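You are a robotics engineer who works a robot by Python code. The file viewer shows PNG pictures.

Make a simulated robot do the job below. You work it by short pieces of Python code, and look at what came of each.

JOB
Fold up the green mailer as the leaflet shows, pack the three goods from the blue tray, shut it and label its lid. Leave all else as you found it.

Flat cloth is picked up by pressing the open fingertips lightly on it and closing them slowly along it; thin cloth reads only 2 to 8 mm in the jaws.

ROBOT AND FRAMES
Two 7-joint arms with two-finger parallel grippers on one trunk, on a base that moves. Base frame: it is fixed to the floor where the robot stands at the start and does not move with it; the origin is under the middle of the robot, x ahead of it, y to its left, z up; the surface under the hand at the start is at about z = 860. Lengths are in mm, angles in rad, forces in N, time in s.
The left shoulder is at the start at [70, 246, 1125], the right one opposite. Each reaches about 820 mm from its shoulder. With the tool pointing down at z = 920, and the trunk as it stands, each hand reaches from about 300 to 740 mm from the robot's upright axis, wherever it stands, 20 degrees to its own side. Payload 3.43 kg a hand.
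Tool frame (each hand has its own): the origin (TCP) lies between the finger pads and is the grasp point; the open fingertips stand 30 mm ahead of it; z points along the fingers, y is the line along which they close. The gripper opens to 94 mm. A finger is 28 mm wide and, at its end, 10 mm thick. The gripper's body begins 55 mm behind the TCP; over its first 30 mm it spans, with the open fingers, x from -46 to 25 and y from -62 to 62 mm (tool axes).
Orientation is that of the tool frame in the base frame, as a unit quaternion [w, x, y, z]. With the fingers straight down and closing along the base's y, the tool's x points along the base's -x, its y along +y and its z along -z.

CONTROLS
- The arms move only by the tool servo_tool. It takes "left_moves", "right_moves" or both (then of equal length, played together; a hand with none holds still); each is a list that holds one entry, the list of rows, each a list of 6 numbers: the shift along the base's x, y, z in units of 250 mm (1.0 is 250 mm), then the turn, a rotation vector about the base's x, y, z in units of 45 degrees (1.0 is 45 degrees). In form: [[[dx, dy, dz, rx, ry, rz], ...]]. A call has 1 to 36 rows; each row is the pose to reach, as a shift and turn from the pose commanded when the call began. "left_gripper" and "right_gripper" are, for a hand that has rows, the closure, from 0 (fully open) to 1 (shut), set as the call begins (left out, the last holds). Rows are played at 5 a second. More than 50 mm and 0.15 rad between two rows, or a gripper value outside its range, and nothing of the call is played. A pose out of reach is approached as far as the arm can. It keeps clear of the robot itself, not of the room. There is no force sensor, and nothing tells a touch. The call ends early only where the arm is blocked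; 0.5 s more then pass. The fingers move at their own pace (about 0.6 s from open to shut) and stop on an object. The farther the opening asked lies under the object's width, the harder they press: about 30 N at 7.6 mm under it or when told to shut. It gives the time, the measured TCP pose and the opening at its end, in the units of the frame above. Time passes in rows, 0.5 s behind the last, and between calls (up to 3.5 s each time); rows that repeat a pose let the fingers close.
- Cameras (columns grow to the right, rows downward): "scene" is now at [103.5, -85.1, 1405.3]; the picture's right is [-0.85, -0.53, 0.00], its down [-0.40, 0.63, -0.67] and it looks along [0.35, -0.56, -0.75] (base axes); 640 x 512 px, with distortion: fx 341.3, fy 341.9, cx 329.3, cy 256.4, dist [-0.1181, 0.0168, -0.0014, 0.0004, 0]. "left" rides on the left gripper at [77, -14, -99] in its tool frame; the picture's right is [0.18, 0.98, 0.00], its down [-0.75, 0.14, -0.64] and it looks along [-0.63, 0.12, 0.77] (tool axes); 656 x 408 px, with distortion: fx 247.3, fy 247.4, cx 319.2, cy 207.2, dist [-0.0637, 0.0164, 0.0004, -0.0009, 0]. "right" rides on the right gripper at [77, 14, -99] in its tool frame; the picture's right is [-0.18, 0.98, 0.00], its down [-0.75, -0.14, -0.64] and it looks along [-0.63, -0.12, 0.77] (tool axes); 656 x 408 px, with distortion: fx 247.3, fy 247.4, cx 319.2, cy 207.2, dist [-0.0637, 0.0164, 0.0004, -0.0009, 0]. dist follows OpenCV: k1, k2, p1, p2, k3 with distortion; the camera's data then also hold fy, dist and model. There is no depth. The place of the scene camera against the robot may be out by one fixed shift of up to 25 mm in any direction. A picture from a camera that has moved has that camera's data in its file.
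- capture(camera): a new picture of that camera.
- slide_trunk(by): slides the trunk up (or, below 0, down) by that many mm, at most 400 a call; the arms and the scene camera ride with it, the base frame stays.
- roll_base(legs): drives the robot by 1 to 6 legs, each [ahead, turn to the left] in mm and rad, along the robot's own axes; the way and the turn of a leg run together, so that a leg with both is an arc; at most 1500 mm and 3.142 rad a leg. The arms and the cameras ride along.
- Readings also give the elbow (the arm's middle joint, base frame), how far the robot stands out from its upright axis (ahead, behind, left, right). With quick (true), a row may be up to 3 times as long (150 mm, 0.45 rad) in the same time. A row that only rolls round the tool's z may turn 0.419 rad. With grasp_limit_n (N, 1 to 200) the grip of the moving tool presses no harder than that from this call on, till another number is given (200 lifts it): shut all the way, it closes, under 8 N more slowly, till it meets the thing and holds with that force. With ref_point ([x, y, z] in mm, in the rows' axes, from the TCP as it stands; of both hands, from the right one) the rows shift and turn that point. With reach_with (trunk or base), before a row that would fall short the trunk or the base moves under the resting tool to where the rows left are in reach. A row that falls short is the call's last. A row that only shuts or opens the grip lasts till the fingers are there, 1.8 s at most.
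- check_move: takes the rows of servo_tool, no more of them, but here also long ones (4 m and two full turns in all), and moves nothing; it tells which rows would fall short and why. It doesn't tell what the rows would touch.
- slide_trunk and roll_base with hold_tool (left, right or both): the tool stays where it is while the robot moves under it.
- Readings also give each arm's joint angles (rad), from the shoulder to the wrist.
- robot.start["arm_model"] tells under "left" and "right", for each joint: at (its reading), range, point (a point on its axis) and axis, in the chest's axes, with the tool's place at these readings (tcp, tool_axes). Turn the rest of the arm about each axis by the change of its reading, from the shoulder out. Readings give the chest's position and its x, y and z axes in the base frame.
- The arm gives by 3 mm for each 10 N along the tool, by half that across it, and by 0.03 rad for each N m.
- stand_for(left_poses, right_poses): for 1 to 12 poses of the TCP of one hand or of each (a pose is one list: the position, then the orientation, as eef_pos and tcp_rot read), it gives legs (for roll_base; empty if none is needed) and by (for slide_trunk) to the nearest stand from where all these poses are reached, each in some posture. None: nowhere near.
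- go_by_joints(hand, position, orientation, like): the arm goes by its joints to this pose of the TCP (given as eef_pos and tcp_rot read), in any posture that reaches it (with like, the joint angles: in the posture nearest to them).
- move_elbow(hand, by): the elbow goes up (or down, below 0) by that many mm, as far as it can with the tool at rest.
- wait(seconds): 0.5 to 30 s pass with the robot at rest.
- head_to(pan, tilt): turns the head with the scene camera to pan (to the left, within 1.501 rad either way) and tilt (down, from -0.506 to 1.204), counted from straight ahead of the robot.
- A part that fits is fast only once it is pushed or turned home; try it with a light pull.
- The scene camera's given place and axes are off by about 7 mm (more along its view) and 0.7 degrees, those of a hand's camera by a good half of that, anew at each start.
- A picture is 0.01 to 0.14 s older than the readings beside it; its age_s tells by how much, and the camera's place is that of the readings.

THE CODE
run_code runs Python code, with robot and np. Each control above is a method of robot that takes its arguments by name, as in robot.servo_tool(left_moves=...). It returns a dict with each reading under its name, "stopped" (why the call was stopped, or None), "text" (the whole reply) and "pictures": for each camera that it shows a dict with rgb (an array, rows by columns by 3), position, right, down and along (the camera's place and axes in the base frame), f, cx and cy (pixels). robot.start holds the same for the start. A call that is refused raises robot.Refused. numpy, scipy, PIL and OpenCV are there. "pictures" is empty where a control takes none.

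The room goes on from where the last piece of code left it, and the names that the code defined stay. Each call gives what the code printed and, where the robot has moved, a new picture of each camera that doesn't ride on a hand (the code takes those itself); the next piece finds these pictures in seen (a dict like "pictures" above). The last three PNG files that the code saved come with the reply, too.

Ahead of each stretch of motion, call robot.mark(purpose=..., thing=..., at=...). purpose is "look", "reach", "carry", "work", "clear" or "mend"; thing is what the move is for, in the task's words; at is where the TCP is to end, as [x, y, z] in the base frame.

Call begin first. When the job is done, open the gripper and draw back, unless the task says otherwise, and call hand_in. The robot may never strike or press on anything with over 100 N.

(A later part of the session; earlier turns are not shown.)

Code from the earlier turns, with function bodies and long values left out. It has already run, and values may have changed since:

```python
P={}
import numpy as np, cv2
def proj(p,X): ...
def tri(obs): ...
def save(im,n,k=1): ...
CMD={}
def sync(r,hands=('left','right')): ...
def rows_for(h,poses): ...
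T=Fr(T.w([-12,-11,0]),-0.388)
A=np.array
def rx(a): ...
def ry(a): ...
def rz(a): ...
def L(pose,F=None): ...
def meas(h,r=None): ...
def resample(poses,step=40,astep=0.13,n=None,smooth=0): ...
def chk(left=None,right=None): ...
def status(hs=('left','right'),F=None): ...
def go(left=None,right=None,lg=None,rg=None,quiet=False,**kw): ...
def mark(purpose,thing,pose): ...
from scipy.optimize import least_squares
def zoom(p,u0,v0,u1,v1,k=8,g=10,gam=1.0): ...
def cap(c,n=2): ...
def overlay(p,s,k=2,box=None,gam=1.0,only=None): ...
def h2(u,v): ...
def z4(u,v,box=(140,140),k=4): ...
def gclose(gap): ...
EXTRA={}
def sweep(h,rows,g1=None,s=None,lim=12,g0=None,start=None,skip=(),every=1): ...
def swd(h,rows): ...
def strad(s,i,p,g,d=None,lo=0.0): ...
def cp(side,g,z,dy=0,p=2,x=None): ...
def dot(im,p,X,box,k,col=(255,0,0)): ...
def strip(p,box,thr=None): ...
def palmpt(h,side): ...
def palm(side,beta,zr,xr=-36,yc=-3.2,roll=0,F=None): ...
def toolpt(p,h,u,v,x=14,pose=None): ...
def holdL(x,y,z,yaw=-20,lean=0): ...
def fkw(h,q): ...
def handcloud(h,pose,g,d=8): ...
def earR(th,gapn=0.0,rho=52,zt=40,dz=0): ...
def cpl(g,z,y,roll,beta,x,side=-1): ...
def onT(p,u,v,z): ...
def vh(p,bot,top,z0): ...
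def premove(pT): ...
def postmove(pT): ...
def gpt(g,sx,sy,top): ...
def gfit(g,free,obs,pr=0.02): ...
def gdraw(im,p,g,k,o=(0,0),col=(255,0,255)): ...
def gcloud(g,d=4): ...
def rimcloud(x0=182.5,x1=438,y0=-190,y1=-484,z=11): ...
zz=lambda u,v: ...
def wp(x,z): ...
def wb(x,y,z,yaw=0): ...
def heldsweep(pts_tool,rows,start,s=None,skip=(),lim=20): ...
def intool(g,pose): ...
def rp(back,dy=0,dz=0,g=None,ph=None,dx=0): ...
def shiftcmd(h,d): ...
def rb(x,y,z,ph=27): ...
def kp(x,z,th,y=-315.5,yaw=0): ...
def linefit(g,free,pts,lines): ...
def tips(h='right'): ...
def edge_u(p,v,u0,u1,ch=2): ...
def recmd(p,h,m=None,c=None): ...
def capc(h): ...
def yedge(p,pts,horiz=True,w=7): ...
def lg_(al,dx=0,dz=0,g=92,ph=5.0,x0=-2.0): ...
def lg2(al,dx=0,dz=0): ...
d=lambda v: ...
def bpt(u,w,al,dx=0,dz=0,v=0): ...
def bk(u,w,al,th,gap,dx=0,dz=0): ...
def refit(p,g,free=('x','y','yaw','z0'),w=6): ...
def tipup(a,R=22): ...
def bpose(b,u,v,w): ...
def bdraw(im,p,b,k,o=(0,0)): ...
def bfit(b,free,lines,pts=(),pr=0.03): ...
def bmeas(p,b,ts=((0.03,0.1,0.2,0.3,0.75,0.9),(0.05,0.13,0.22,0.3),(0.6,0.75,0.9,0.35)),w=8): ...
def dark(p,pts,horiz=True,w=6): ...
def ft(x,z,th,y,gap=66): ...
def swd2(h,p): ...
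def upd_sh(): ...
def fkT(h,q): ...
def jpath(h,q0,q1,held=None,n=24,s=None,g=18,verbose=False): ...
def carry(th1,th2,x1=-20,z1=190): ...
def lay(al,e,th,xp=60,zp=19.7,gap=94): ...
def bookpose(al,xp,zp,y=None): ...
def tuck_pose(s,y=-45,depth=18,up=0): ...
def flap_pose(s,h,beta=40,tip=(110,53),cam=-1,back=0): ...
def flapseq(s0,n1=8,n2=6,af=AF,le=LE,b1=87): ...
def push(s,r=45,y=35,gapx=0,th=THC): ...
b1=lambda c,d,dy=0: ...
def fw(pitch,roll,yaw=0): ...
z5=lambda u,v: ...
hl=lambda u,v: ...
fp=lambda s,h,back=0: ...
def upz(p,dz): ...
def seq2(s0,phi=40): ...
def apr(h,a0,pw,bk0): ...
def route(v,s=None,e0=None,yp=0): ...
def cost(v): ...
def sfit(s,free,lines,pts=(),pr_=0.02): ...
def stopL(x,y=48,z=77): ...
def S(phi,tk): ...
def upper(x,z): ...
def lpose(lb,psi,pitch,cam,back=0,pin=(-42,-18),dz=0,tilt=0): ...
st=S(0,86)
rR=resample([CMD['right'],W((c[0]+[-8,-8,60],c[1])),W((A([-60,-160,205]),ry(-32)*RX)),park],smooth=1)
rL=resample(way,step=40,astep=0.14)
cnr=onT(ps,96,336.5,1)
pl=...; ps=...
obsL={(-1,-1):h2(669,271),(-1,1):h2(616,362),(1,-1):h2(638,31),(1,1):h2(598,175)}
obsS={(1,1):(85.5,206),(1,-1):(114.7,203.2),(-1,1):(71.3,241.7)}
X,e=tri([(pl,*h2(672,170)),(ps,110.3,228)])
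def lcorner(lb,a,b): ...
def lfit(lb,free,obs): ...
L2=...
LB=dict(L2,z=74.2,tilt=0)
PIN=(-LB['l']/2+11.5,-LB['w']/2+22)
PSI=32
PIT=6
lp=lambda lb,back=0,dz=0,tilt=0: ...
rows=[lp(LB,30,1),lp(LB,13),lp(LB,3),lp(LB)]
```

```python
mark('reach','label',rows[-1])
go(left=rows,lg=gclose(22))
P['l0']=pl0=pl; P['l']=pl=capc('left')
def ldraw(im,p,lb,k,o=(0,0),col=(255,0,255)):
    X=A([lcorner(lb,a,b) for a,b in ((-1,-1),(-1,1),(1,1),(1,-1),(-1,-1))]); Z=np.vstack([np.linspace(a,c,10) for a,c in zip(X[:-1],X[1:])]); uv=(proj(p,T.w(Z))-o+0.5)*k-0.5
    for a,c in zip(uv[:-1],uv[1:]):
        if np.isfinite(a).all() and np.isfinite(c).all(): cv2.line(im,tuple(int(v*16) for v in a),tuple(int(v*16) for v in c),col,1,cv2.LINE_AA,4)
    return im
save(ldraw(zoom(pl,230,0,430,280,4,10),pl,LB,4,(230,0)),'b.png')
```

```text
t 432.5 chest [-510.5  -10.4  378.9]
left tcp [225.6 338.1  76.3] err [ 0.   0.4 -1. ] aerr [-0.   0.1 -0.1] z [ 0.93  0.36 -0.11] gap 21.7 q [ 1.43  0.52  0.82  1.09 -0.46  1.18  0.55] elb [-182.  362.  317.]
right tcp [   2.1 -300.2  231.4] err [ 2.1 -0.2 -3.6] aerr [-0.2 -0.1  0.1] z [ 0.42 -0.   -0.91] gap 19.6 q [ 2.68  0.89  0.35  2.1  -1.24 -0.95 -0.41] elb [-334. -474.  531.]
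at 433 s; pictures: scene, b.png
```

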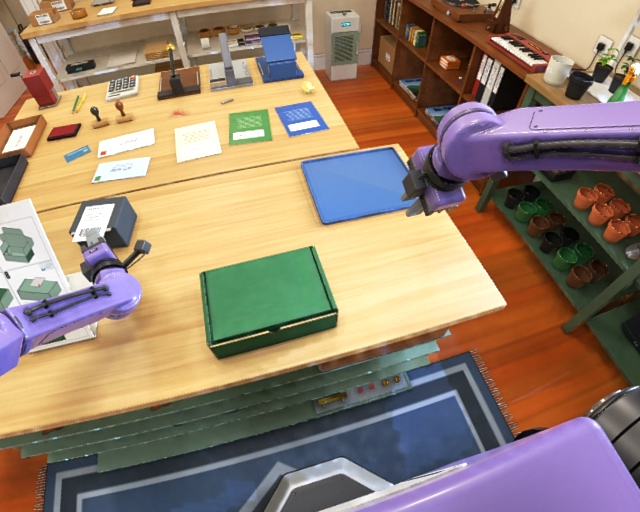

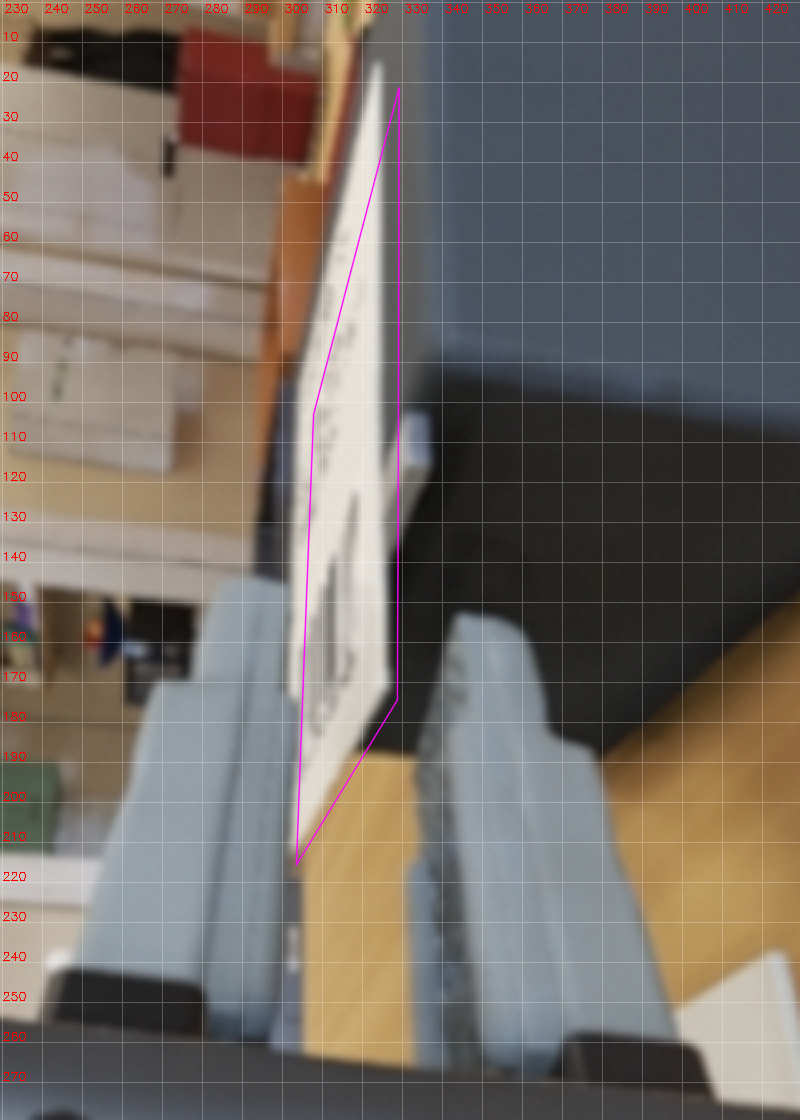

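```python
obsL2={(1,-1):(324,14.5),(1,1):(303.5,97),(-1,-1):(326.8,171.3),(-1,1):(302.7,214)}
L3=lfit(L2,['x','y','z','yaw','l','w','tilt'],[(pl0,k,uv,1) for k,uv in obsL.items()]+[(pl,k,uv,1) for k,uv in obsL2.items()]+[(ps,k,uv,0.5) for k,uv in obsS.items()])
c=L(CMD['left']); print([c[1].inv().apply(lcorner(L3,*k)-c[0]).round(1) for k in obsL2])
Rl=rz(L3['yaw']); tip=c[0]+c[1].apply([0,0,30]); q=Rl.inv().apply(tip-lcorner(L3,-1,-1)); print('tip in label',q.round(1))
```

```text
{'x': 299.4, 'y': 356.3, 'yaw': -10.7, 'z': 76.4, 'l': 109.9, 'w': 78.4, 'tilt': -1.5, 'roll': 0} res [-0.8 -1.7 -1.5 -0.9 -1.1 -2.8 -0.5 -3.1  0.4  2.4  1.   2.8  1.2  1.5
  0.3  0.6  0.1  0.1  0.1  0.  -0.  -0.5]
[array([ 72.1, -11. , 100.6]), array([  5.7, -15.4, 142. ]), array([13.7,  1.5,  8.3]), array([-52.7,  -2.8,  49.7])]
tip in label [11.2 23.1 -0.7]
at 433 s; pictures: none, as the robot has not moved
```

```python
LB=dict(LB,z=74.7)
def peel(tilt,pull,up):
    d=rz(LB['yaw']).apply([-pull,-0.55*max(pull-12,0),0]); return lp(dict(LB,x=LB['x']+d[0],y=LB['y']+d[1]),dz=55*np.sin(np.radians(tilt))+up,tilt=tilt)
rows=[peel(2.5,1.5,0.5),peel(5.5,5,2),peel(8,12,6),peel(9,26,16),peel(9,46,30)]
sweep('left',rows,g0=1,g1=1,lim=25,skip=('block',)); chk(left=rows)
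go(left=[lp(LB)],lg=1.0,grasp_limit_n=200)
P['l1']=pl1=capc('left')
mark('carry','label',rows[-1])
go(left=rows)
P['l']=pl=capc('left'); save(np.hstack([zoom(pl1,230,0,430,280,3,0),zoom(pl,230,0,430,280,3,0)]),'b.png')
ps=P['s']=cap('scene'); save(zoom(ps,40,170,200,290,7,10),'a.png')
```

```text
left 5 rows: body/leaf 10.1[5.2], f+/blk2 13.2[0.2], f-/blk2 13.5[0.2], body/table 20.7[0.2]
every row is in reach
t 433.2 chest [-511.1  -10.6  378.1]
left tcp [225.2 337.9  80.2] err [-0.3  0.2  2.4] aerr [ 0.1 -0.5 -0. ] z [ 0.93  0.36 -0.1 ] gap 0.1 q [ 1.44  0.52  0.82  1.09 -0.47  1.19  0.55] elb [-181.  360.  318.]
right tcp [   0.7 -301.3  232.9] err [ 0.7 -1.3 -2.1] aerr [-0.2 -0.1  0.1] z [ 0.42 -0.   -0.91] gap 19.6 q [ 2.68  0.89  0.35  2.1  -1.24 -0.95 -0.41] elb [-334. -474.  531.]
t 434.8 chest [-509.3   -9.   379.3]
left tcp [175.7 328.5 126.7] err [-2.5  1.  -0.4] aerr [ 0.2  0.1 -0.1] z [ 0.9   0.37 -0.24] gap 0.0 q [ 1.68  0.73  0.8   1.54 -0.33  1.28  0.22] elb [-207.  411.  378.]
right tcp [   0.8 -300.2  232.3] err [ 0.8 -0.2 -2.7] aerr [-0.1 -0.1  0.1] z [ 0.42 -0.   -0.91] gap 19.6 q [ 2.68  0.9   0.36  2.1  -1.25 -0.96 -0.41] elb [-332. -477.  528.]
at 435 s; pictures: scene, b.png, a.png
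```

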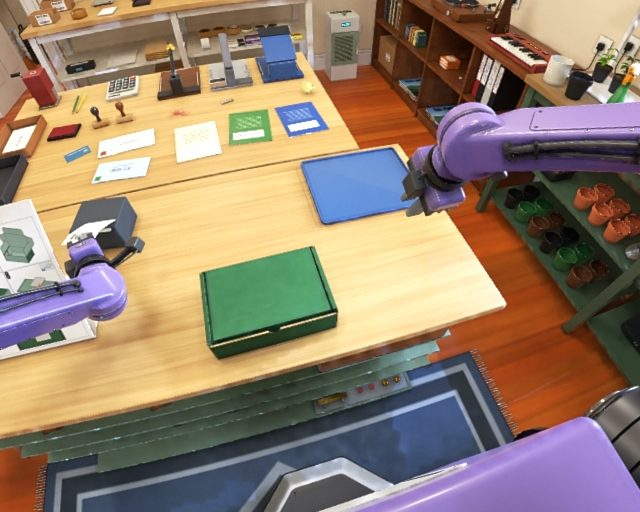

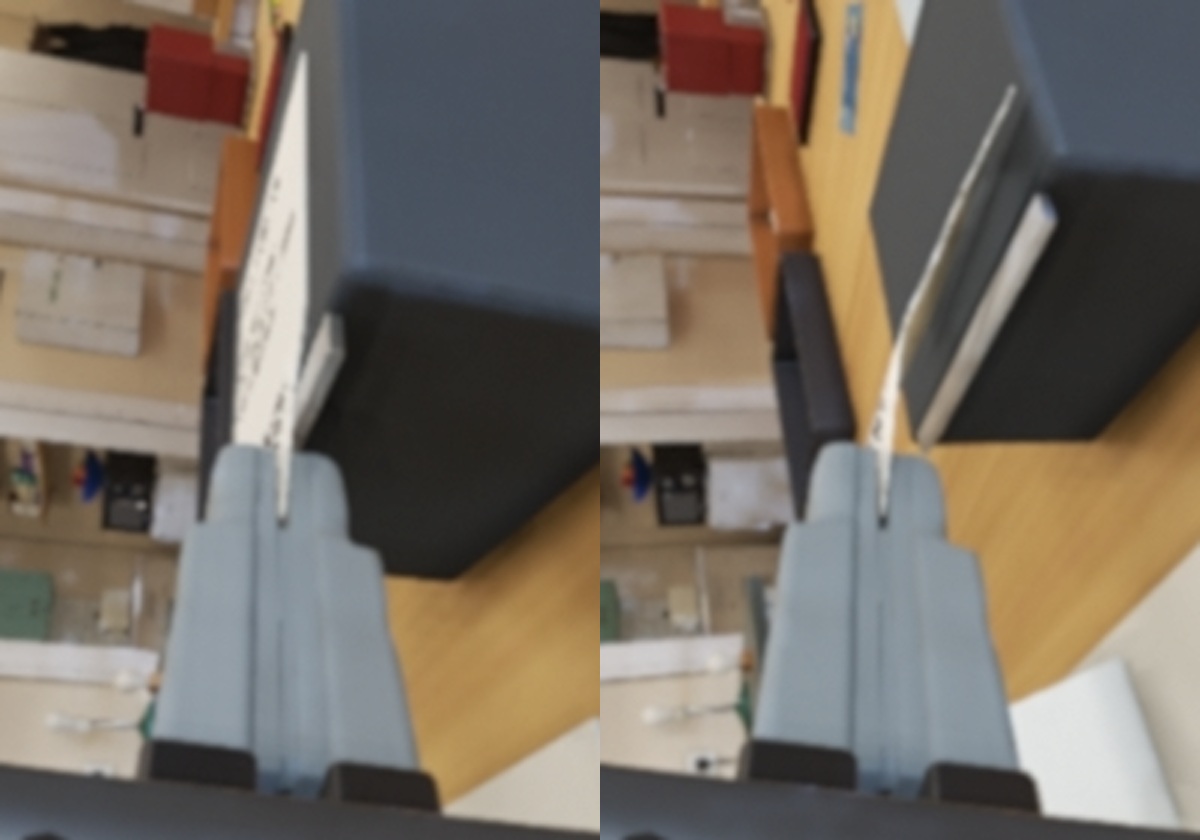

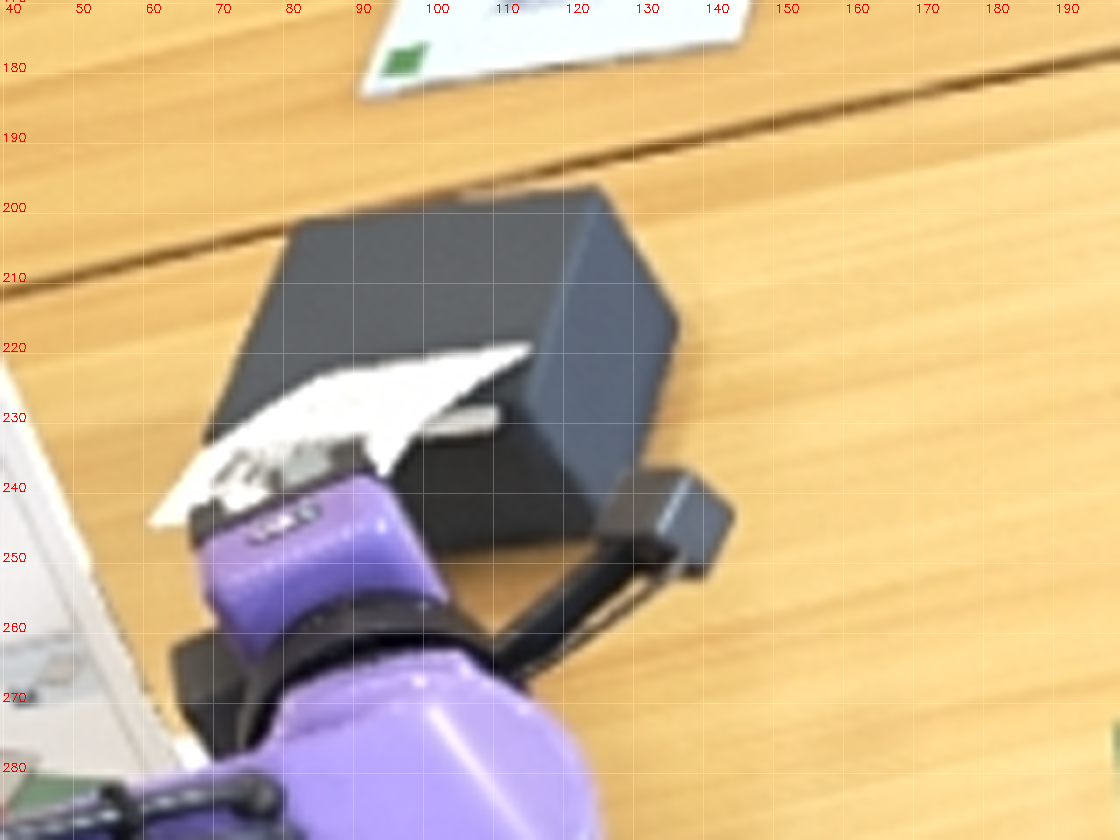

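```python
ps=P['s']; z6=lambda u,v: z4(u,v,(180,230),6)
save(overlay(ps,st,6,(185,235,350,370),only=('lid','f','sl','sr')),'a.png')
LT=dict(LB,x=-7.1+3,y=-8.5-18,yaw=0.1,z=78.3)
BACK=110
pre=lp(dict(LT,x=LT['x']+BACK),dz=72,tilt=2)
c=L(CMD['left'])
way=[CMD['left'],lp(dict(LB,x=232,y=280,yaw=-8),dz=66,tilt=6),lp(dict(LT,x=150,y=110,yaw=-3),dz=76,tilt=3),pre]
rows=resample(way,step=38,smooth=1)
lab=A([[a,b,-0.25*max(a+30,0)**2/85] for a in np.linspace(-55,55,12) for b in (-39,0,39)]); q=L(lp(dict(LT,x=0,y=0,z=0,yaw=0))); LTOOL=q[1].inv().apply(lab-q[0])
sweep('left',rows,lim=35,skip=('block',)); heldsweep(LTOOL,rows,CMD['left'],lim=40,skip=('block',)); print(swd('left',rows))
test=rows+[lp(dict(LT,x=LT['x']+BACK),dz=13,tilt=2),lp(dict(LT,x=LT['x']+BACK),dz=13,tilt=2,back=35)]
print(robot.check_move(left_moves=[rows_for('left',test)])['text']); print(L(pre)[0].round(),L(pre)[0]+L(pre)[1].apply([0,0,-190]))
```

```text
left 11 rows: body/leaf 15.1[0.2], body/gr 24.3[14.0], body/ir 24.3[14.0], body/sl 24.9[5.8], body/gl 24.9[5.8], body/lid 24.9[14.0], body/dr 25.3[14.0], body/il 25.3[6.0], body/sr 25.7[14.0], body/dl 27.4[6.0], body/b 27.6[5.8], body/ebl 29.3[5.8]
held: blk2 20.9[0.2]
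[480, 471, 465, 461, 460, 463, 472, 484, 501, 521, 543]
every row is in reach
[ 38. -60. 156.] [-121.41554112 -160.32297477  181.25645695]
at 435 s; pictures: scene, a.png
```

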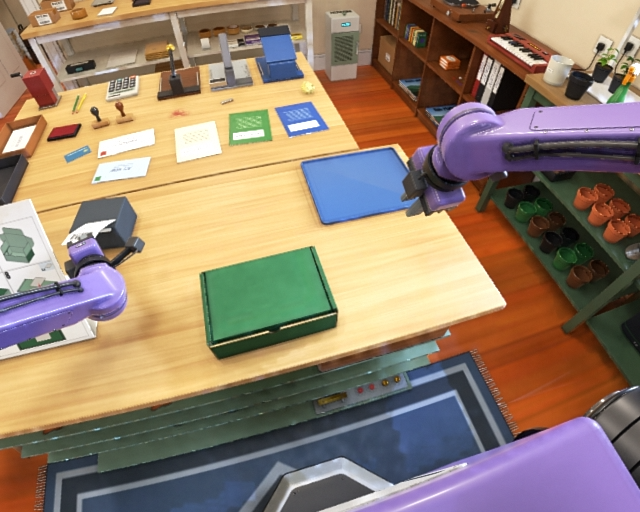

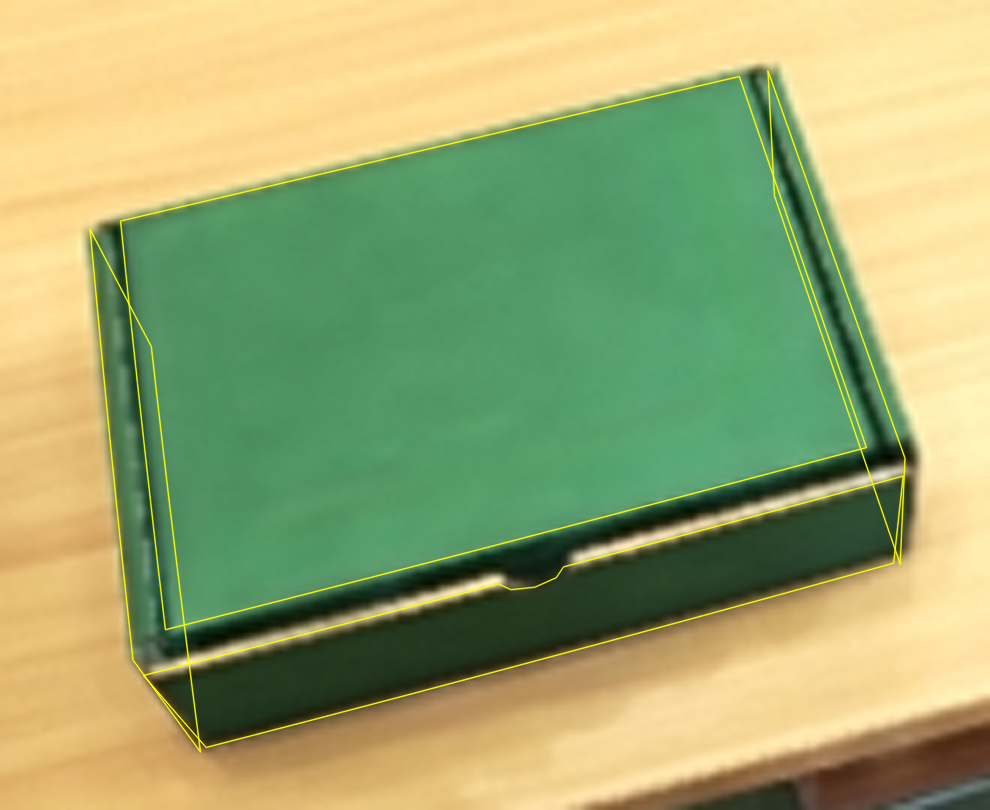

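```python
mark('carry','label',lp(LT,dz=13,tilt=2))
if go(left=rows):
    r=robot.roll_base(legs=[[-BACK,0]]); print(r['stopped'],r['robot x, y, heading'],[l for l in r['text'].split('\n') if 'short' in l]); sync(r); upd_sh(); status()
P['l']=pl=cap('left'); P['r']=pr=cap('right'); save(np.vstack([overlay(pl,st,2,only=('lid','f','sl','sr')),overlay(pr,st,2,only=('lid','f','sl','sr'))]),'b.png')
ps=P['s']=cap('scene')
```

```text
t 437.6 chest [-509.6   -9.1  379.5]
left tcp [ 33.9 -58.8 156.8] err [-3.9  1.1  1. ] aerr [-0.   0.2 -0.2] z [ 0.84  0.53 -0.14] gap 0.0 q [ 1.63 -0.37  0.87  1.25 -0.13  2.35 -0.15] elb [-180.  110.  370.]
right tcp [   0.6 -300.4  232.2] err [ 0.6 -0.4 -2.8] aerr [-0.2 -0.1  0.1] z [ 0.42 -0.   -0.91] gap 19.6 q [ 2.68  0.9   0.36  2.1  -1.25 -0.96 -0.41] elb [-332. -477.  528.]
None [-212.6, -375.7, -0.393] []
{'left': array([-569.,  237.,  376.]), 'right': array([-570., -256.,  376.])} axis [-639.   -9.  380.]
left tcp [-75.1 -55.1 153.1] err [0. 0. 0.] aerr [0. 0. 0.] z [ 0.84  0.53 -0.13] gap 0.0 q [ 1.48 -0.3   0.98  1.16 -0.37  2.37 -0.28] elb [-280.  125.  341.]
right tcp [-108.5 -298.4  229.5] err [0. 0. 0.] aerr [0. 0. 0.] z [ 0.43  0.01 -0.9 ] gap 19.6 q [ 2.58  0.87  0.4   2.03 -1.24 -0.92 -0.44] elb [-421. -468.  530.]
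at 441 s; pictures: scene, b.png
```

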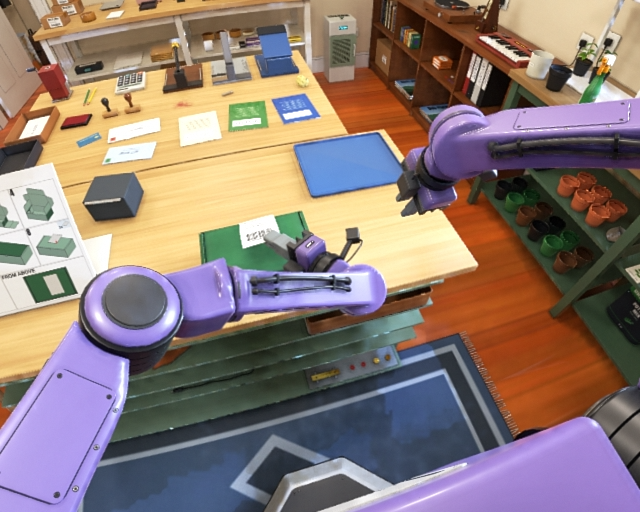

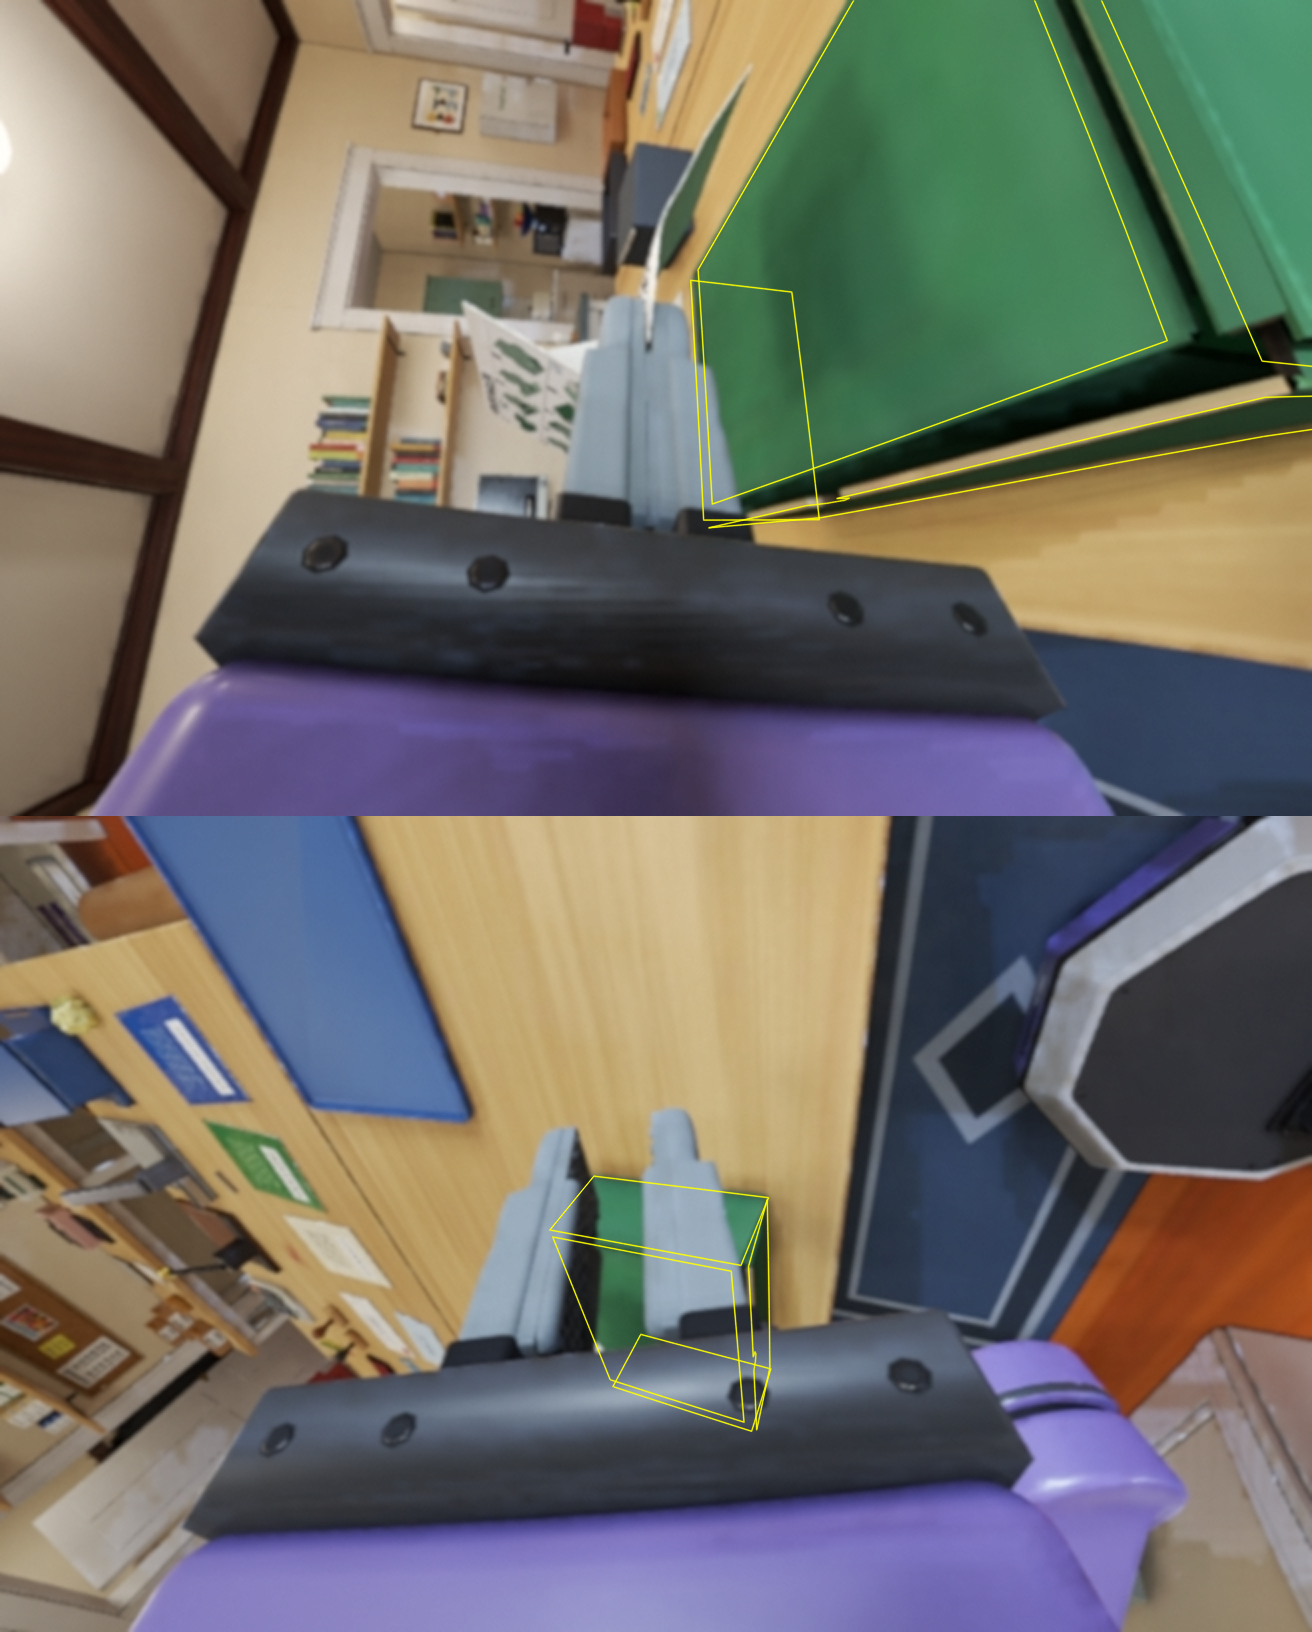

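```python
ps=P['s']=cap('scene',4)
save(zoom(ps,190,200,320,280,9,10),'a.png'); save(zoom(ps,0,225,100,320,11,0),'c.png'); save(zoom(pl,290,20,400,190,7,10,0.8),'b.png')
```

```text
at 441 s; pictures: a.png, c.png, b.png
```

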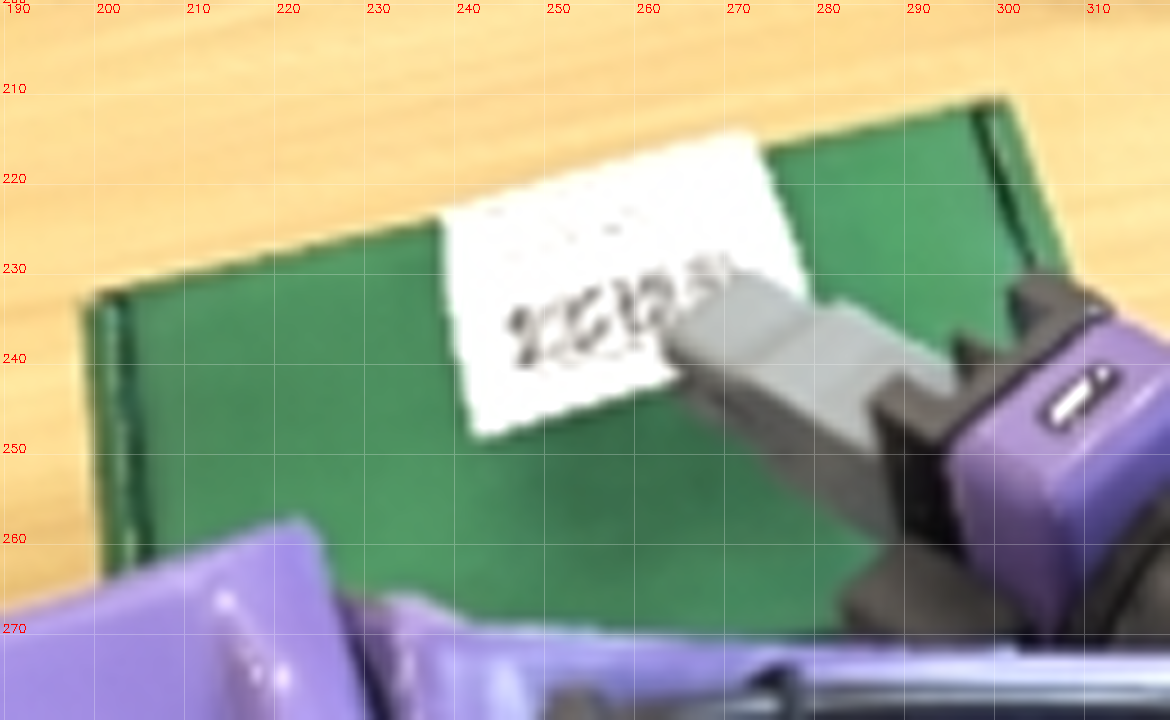

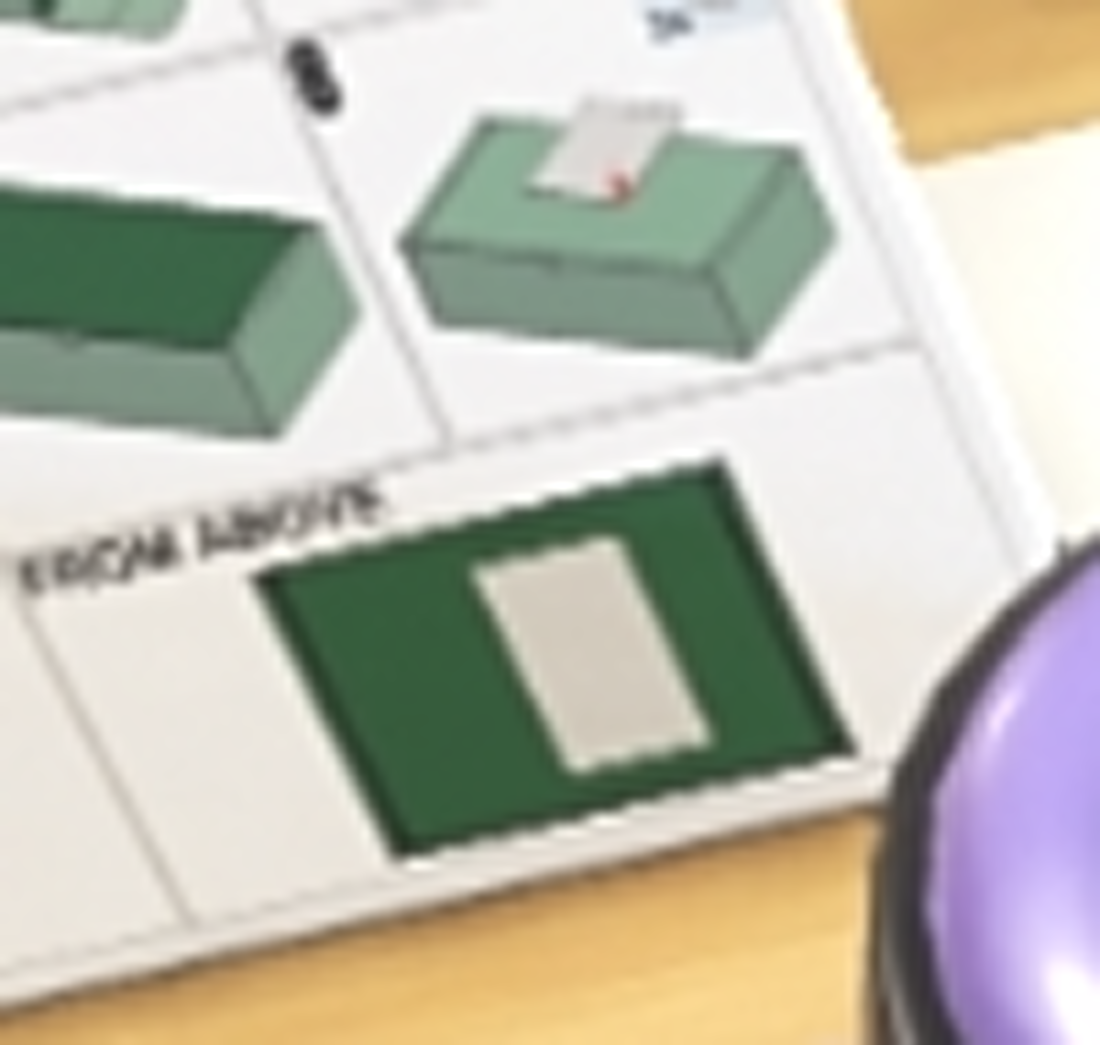

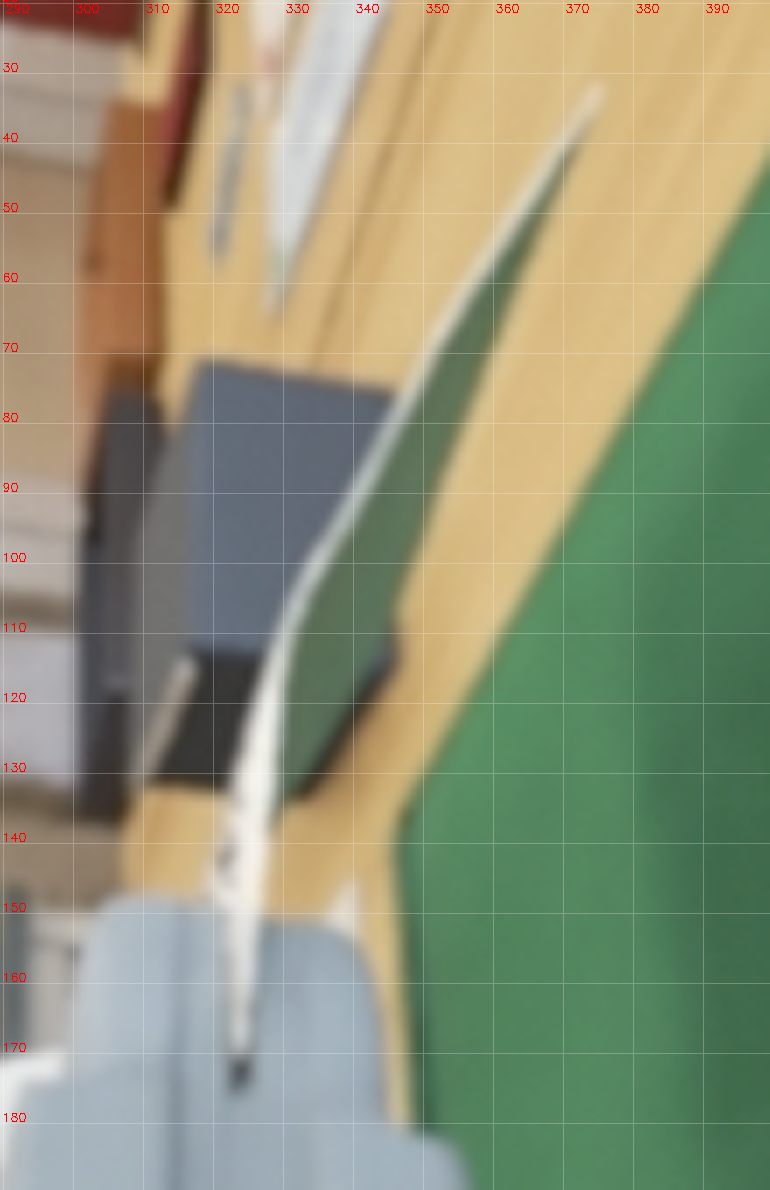

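```python
print(LT, PIN, st, LTOOL)
P['l']=cap('left'); P['s']=cap('scene'); P['r']=cap('right')
save(P['l']['rgb'],'l.png',2); save(P['s']['rgb'],'s.png',2); save(P['r']['rgb'],'r.png',2)
```

```text
{'x': -4.1, 'y': -26.5, 'yaw': 0.1, 'z': 78.3, 'l': 108.88396031487183, 'w': 78.96488449604537, 'tilt': 0, 'roll': 0} (-42.941980157435914, -17.482442248022686) {'x': -7.1158941316299975, 'y': -8.357473826986215, 'yaw': 0.1, 'z': 0, 'pitch': 0, 'roll': 0, 'f': 85.6557907010431, 'b': 87.6, 'efl': 90, 'efr': 90, 'ebl': 90, 'ebr': 90, 'sl': 90, 'sr': 90, 'il': 180, 'ir': 180, 'lid': 92.4, 'dl': 88.5, 'dr': 88.5, 'tk': 86} [[ 1.18581469e+01  2.26077810e+00  8.49013322e+00]
 [-2.12157289e+01  1.00503891e-01  2.90437693e+01]
 [-5.42896046e+01 -2.05977032e+00  4.95974055e+01]
 [ 1.71573395e+01  1.37432646e+00  1.69241572e+01]
 [-1.59165362e+01 -7.85947751e-01  3.74777933e+01]
 [-4.89904120e+01 -2.94622196e+00  5.80314295e+01]
 [ 2.24565322e+01  4.87874814e-01  2.53581812e+01]
 [-1.06173436e+01 -1.67239939e+00  4.59118173e+01]
 [-4.36912193e+01 -3.83267360e+00  6.64654535e+01]
 [ 2.77557248e+01 -3.25450219e-01  3.37998911e+01]
 [-5.31815094e+00 -2.48572443e+00  5.43535273e+01]
 [-3.83920267e+01 -4.64599863e+00  7.49071634e+01]
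 [ 3.30549175e+01 -6.26888982e-01  4.22954025e+01]
 [-1.89582984e-02 -2.78716319e+00  6.28490386e+01]
 [-3.30928340e+01 -4.94743740e+00  8.34026747e+01]
 [ 3.83541101e+01 -3.43314866e-01  5.08524011e+01]
 [ 5.28023434e+00 -2.50358907e+00  7.14060373e+01]
 [-2.77936414e+01 -4.66386328e+00  9.19596734e+01]
 [ 4.36533027e+01  5.25272131e-01  5.94708871e+01]
 [ 1.05794270e+01 -1.63500208e+00  8.00245232e+01]
 [-2.24944488e+01 -3.79527628e+00  1.00578159e+02]
 [ 4.89524954e+01  1.97887201e+00  6.81508604e+01]
 [ 1.58786196e+01 -1.81402201e-01  8.87044966e+01]
 [-1.71952561e+01 -2.34167641e+00  1.09258133e+02]
 [ 5.42516880e+01  4.01748476e+00  7.68923211e+01]
 [ 2.11778123e+01  1.85721055e+00  9.74459572e+01]
 [-1.18960635e+01 -3.03063653e-01  1.17999593e+02]
 [ 5.95508807e+01  6.64111040e+00  8.56952691e+01]
 [ 2.64770049e+01  4.48083619e+00  1.06248905e+02]
 [-6.59687084e+00  2.32056198e+00  1.26802541e+02]
 [ 6.48500733e+01  9.84974891e+00  9.45597044e+01]
 [ 3.17761976e+01  7.68947470e+00  1.15113341e+02]
 [-1.29767819e+00  5.52920050e+00  1.35666977e+02]
 [ 7.01492659e+01  1.36434003e+01  1.03485627e+02]
 [ 3.70753902e+01  1.14831261e+01  1.24039263e+02]
 [ 4.00151445e+00  9.32285189e+00  1.44592899e+02]]
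at 441 s; pictures: l.png, s.png, r.png
```

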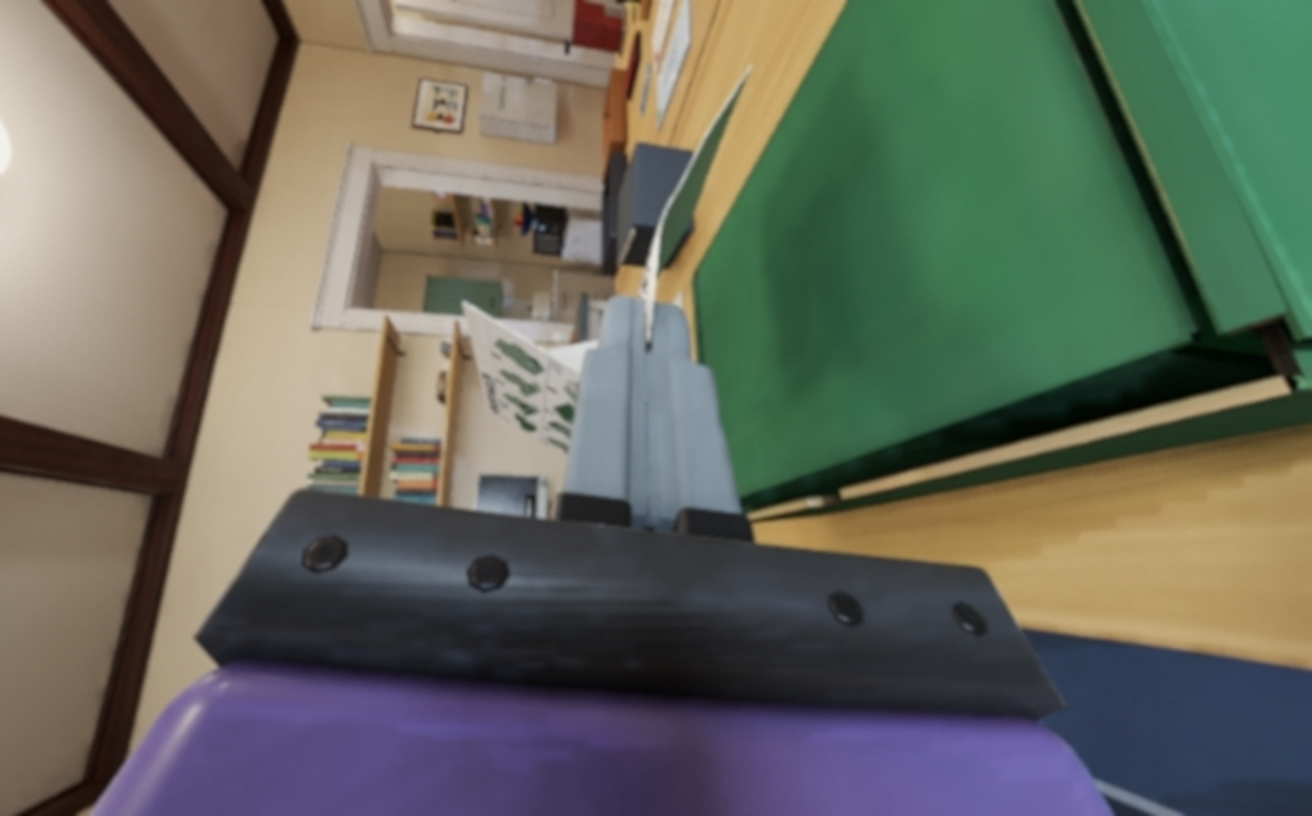

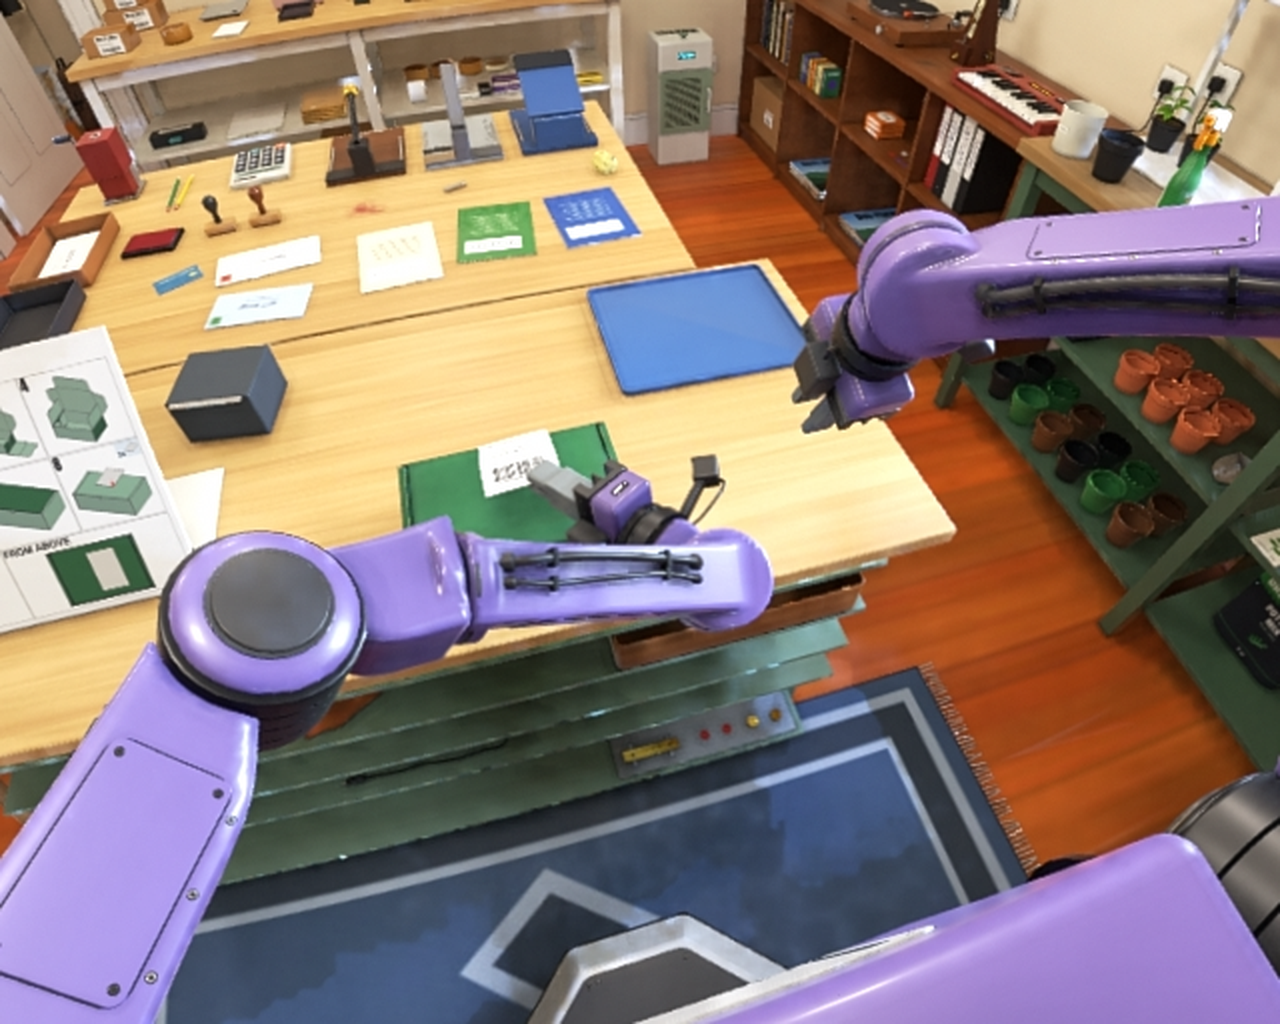

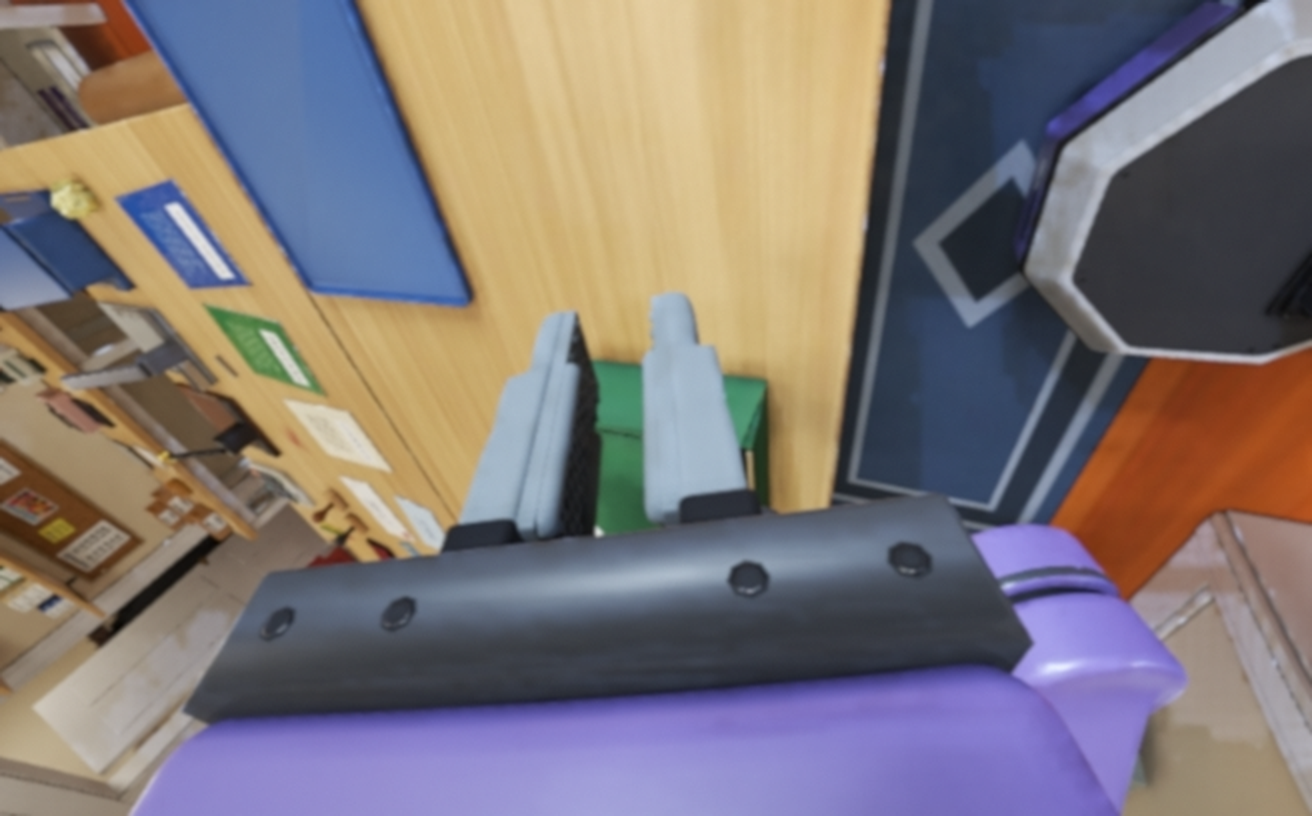

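```python
status()
save(zoom(P['s'],190,195,320,275,k=10,g=10),'s.png')
save(zoom(P['l'],300,10,400,190,k=7,g=10),'l.png')
for nm,a,b in (('FR',(375.5,32),(273,214)),('FL',(346,108),(238.4,223))):
    X,res=tri([(P['l'],*a),(P['s'],*b)]); print(nm,T.l(X).round(1),np.round(res,1))
m=L(meas('left')); print('tip',(m[0]+m[1].apply([0,0,30])).round(1))
lbnow=dict(LT)
for dz in (60,65,70,72,75):
    print(dz,L(lp(LT,dz=dz))[0].round(1))
print((L(lp(LT,dz=70))[1]*m[1].inv()).as_rotvec()*57.3)
print('near-left on plane', onT(P['s'],242,248.3,148))
```

```text
left tcp [-75.1 -55.1 153.1] err [0. 0. 0.] aerr [0. 0. 0.] z [ 0.84  0.53 -0.13] gap 0.0 q [ 1.48 -0.3   0.98  1.16 -0.37  2.37 -0.28] elb [-280.  125.  341.]
right tcp [-108.5 -298.4  229.5] err [0. 0. 0.] aerr [0. 0. 0.] z [ 0.43  0.01 -0.9 ] gap 19.6 q [ 2.58  0.87  0.4   2.03 -1.24 -0.92 -0.44] elb [-421. -468.  530.]
FR [ 45.6 -60.4 113.6] [0. 0.]
FL [ 45.8  17.5 108.8] [0.2 0.2]
tip [-50.  -39.1 149.1]
60 [-72.3 -59.9 141.4]
65 [-72.3 -59.9 146.4]
70 [-72.3 -59.9 151.4]
72 [-72.3 -59.9 153.4]
75 [-72.3 -59.9 156.4]
[-0.10329591 -1.97013715 -0.30395488]
near-left on plane [-63.4294448  16.0224639 148.       ]
at 441 s; pictures: s.png, l.png
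```

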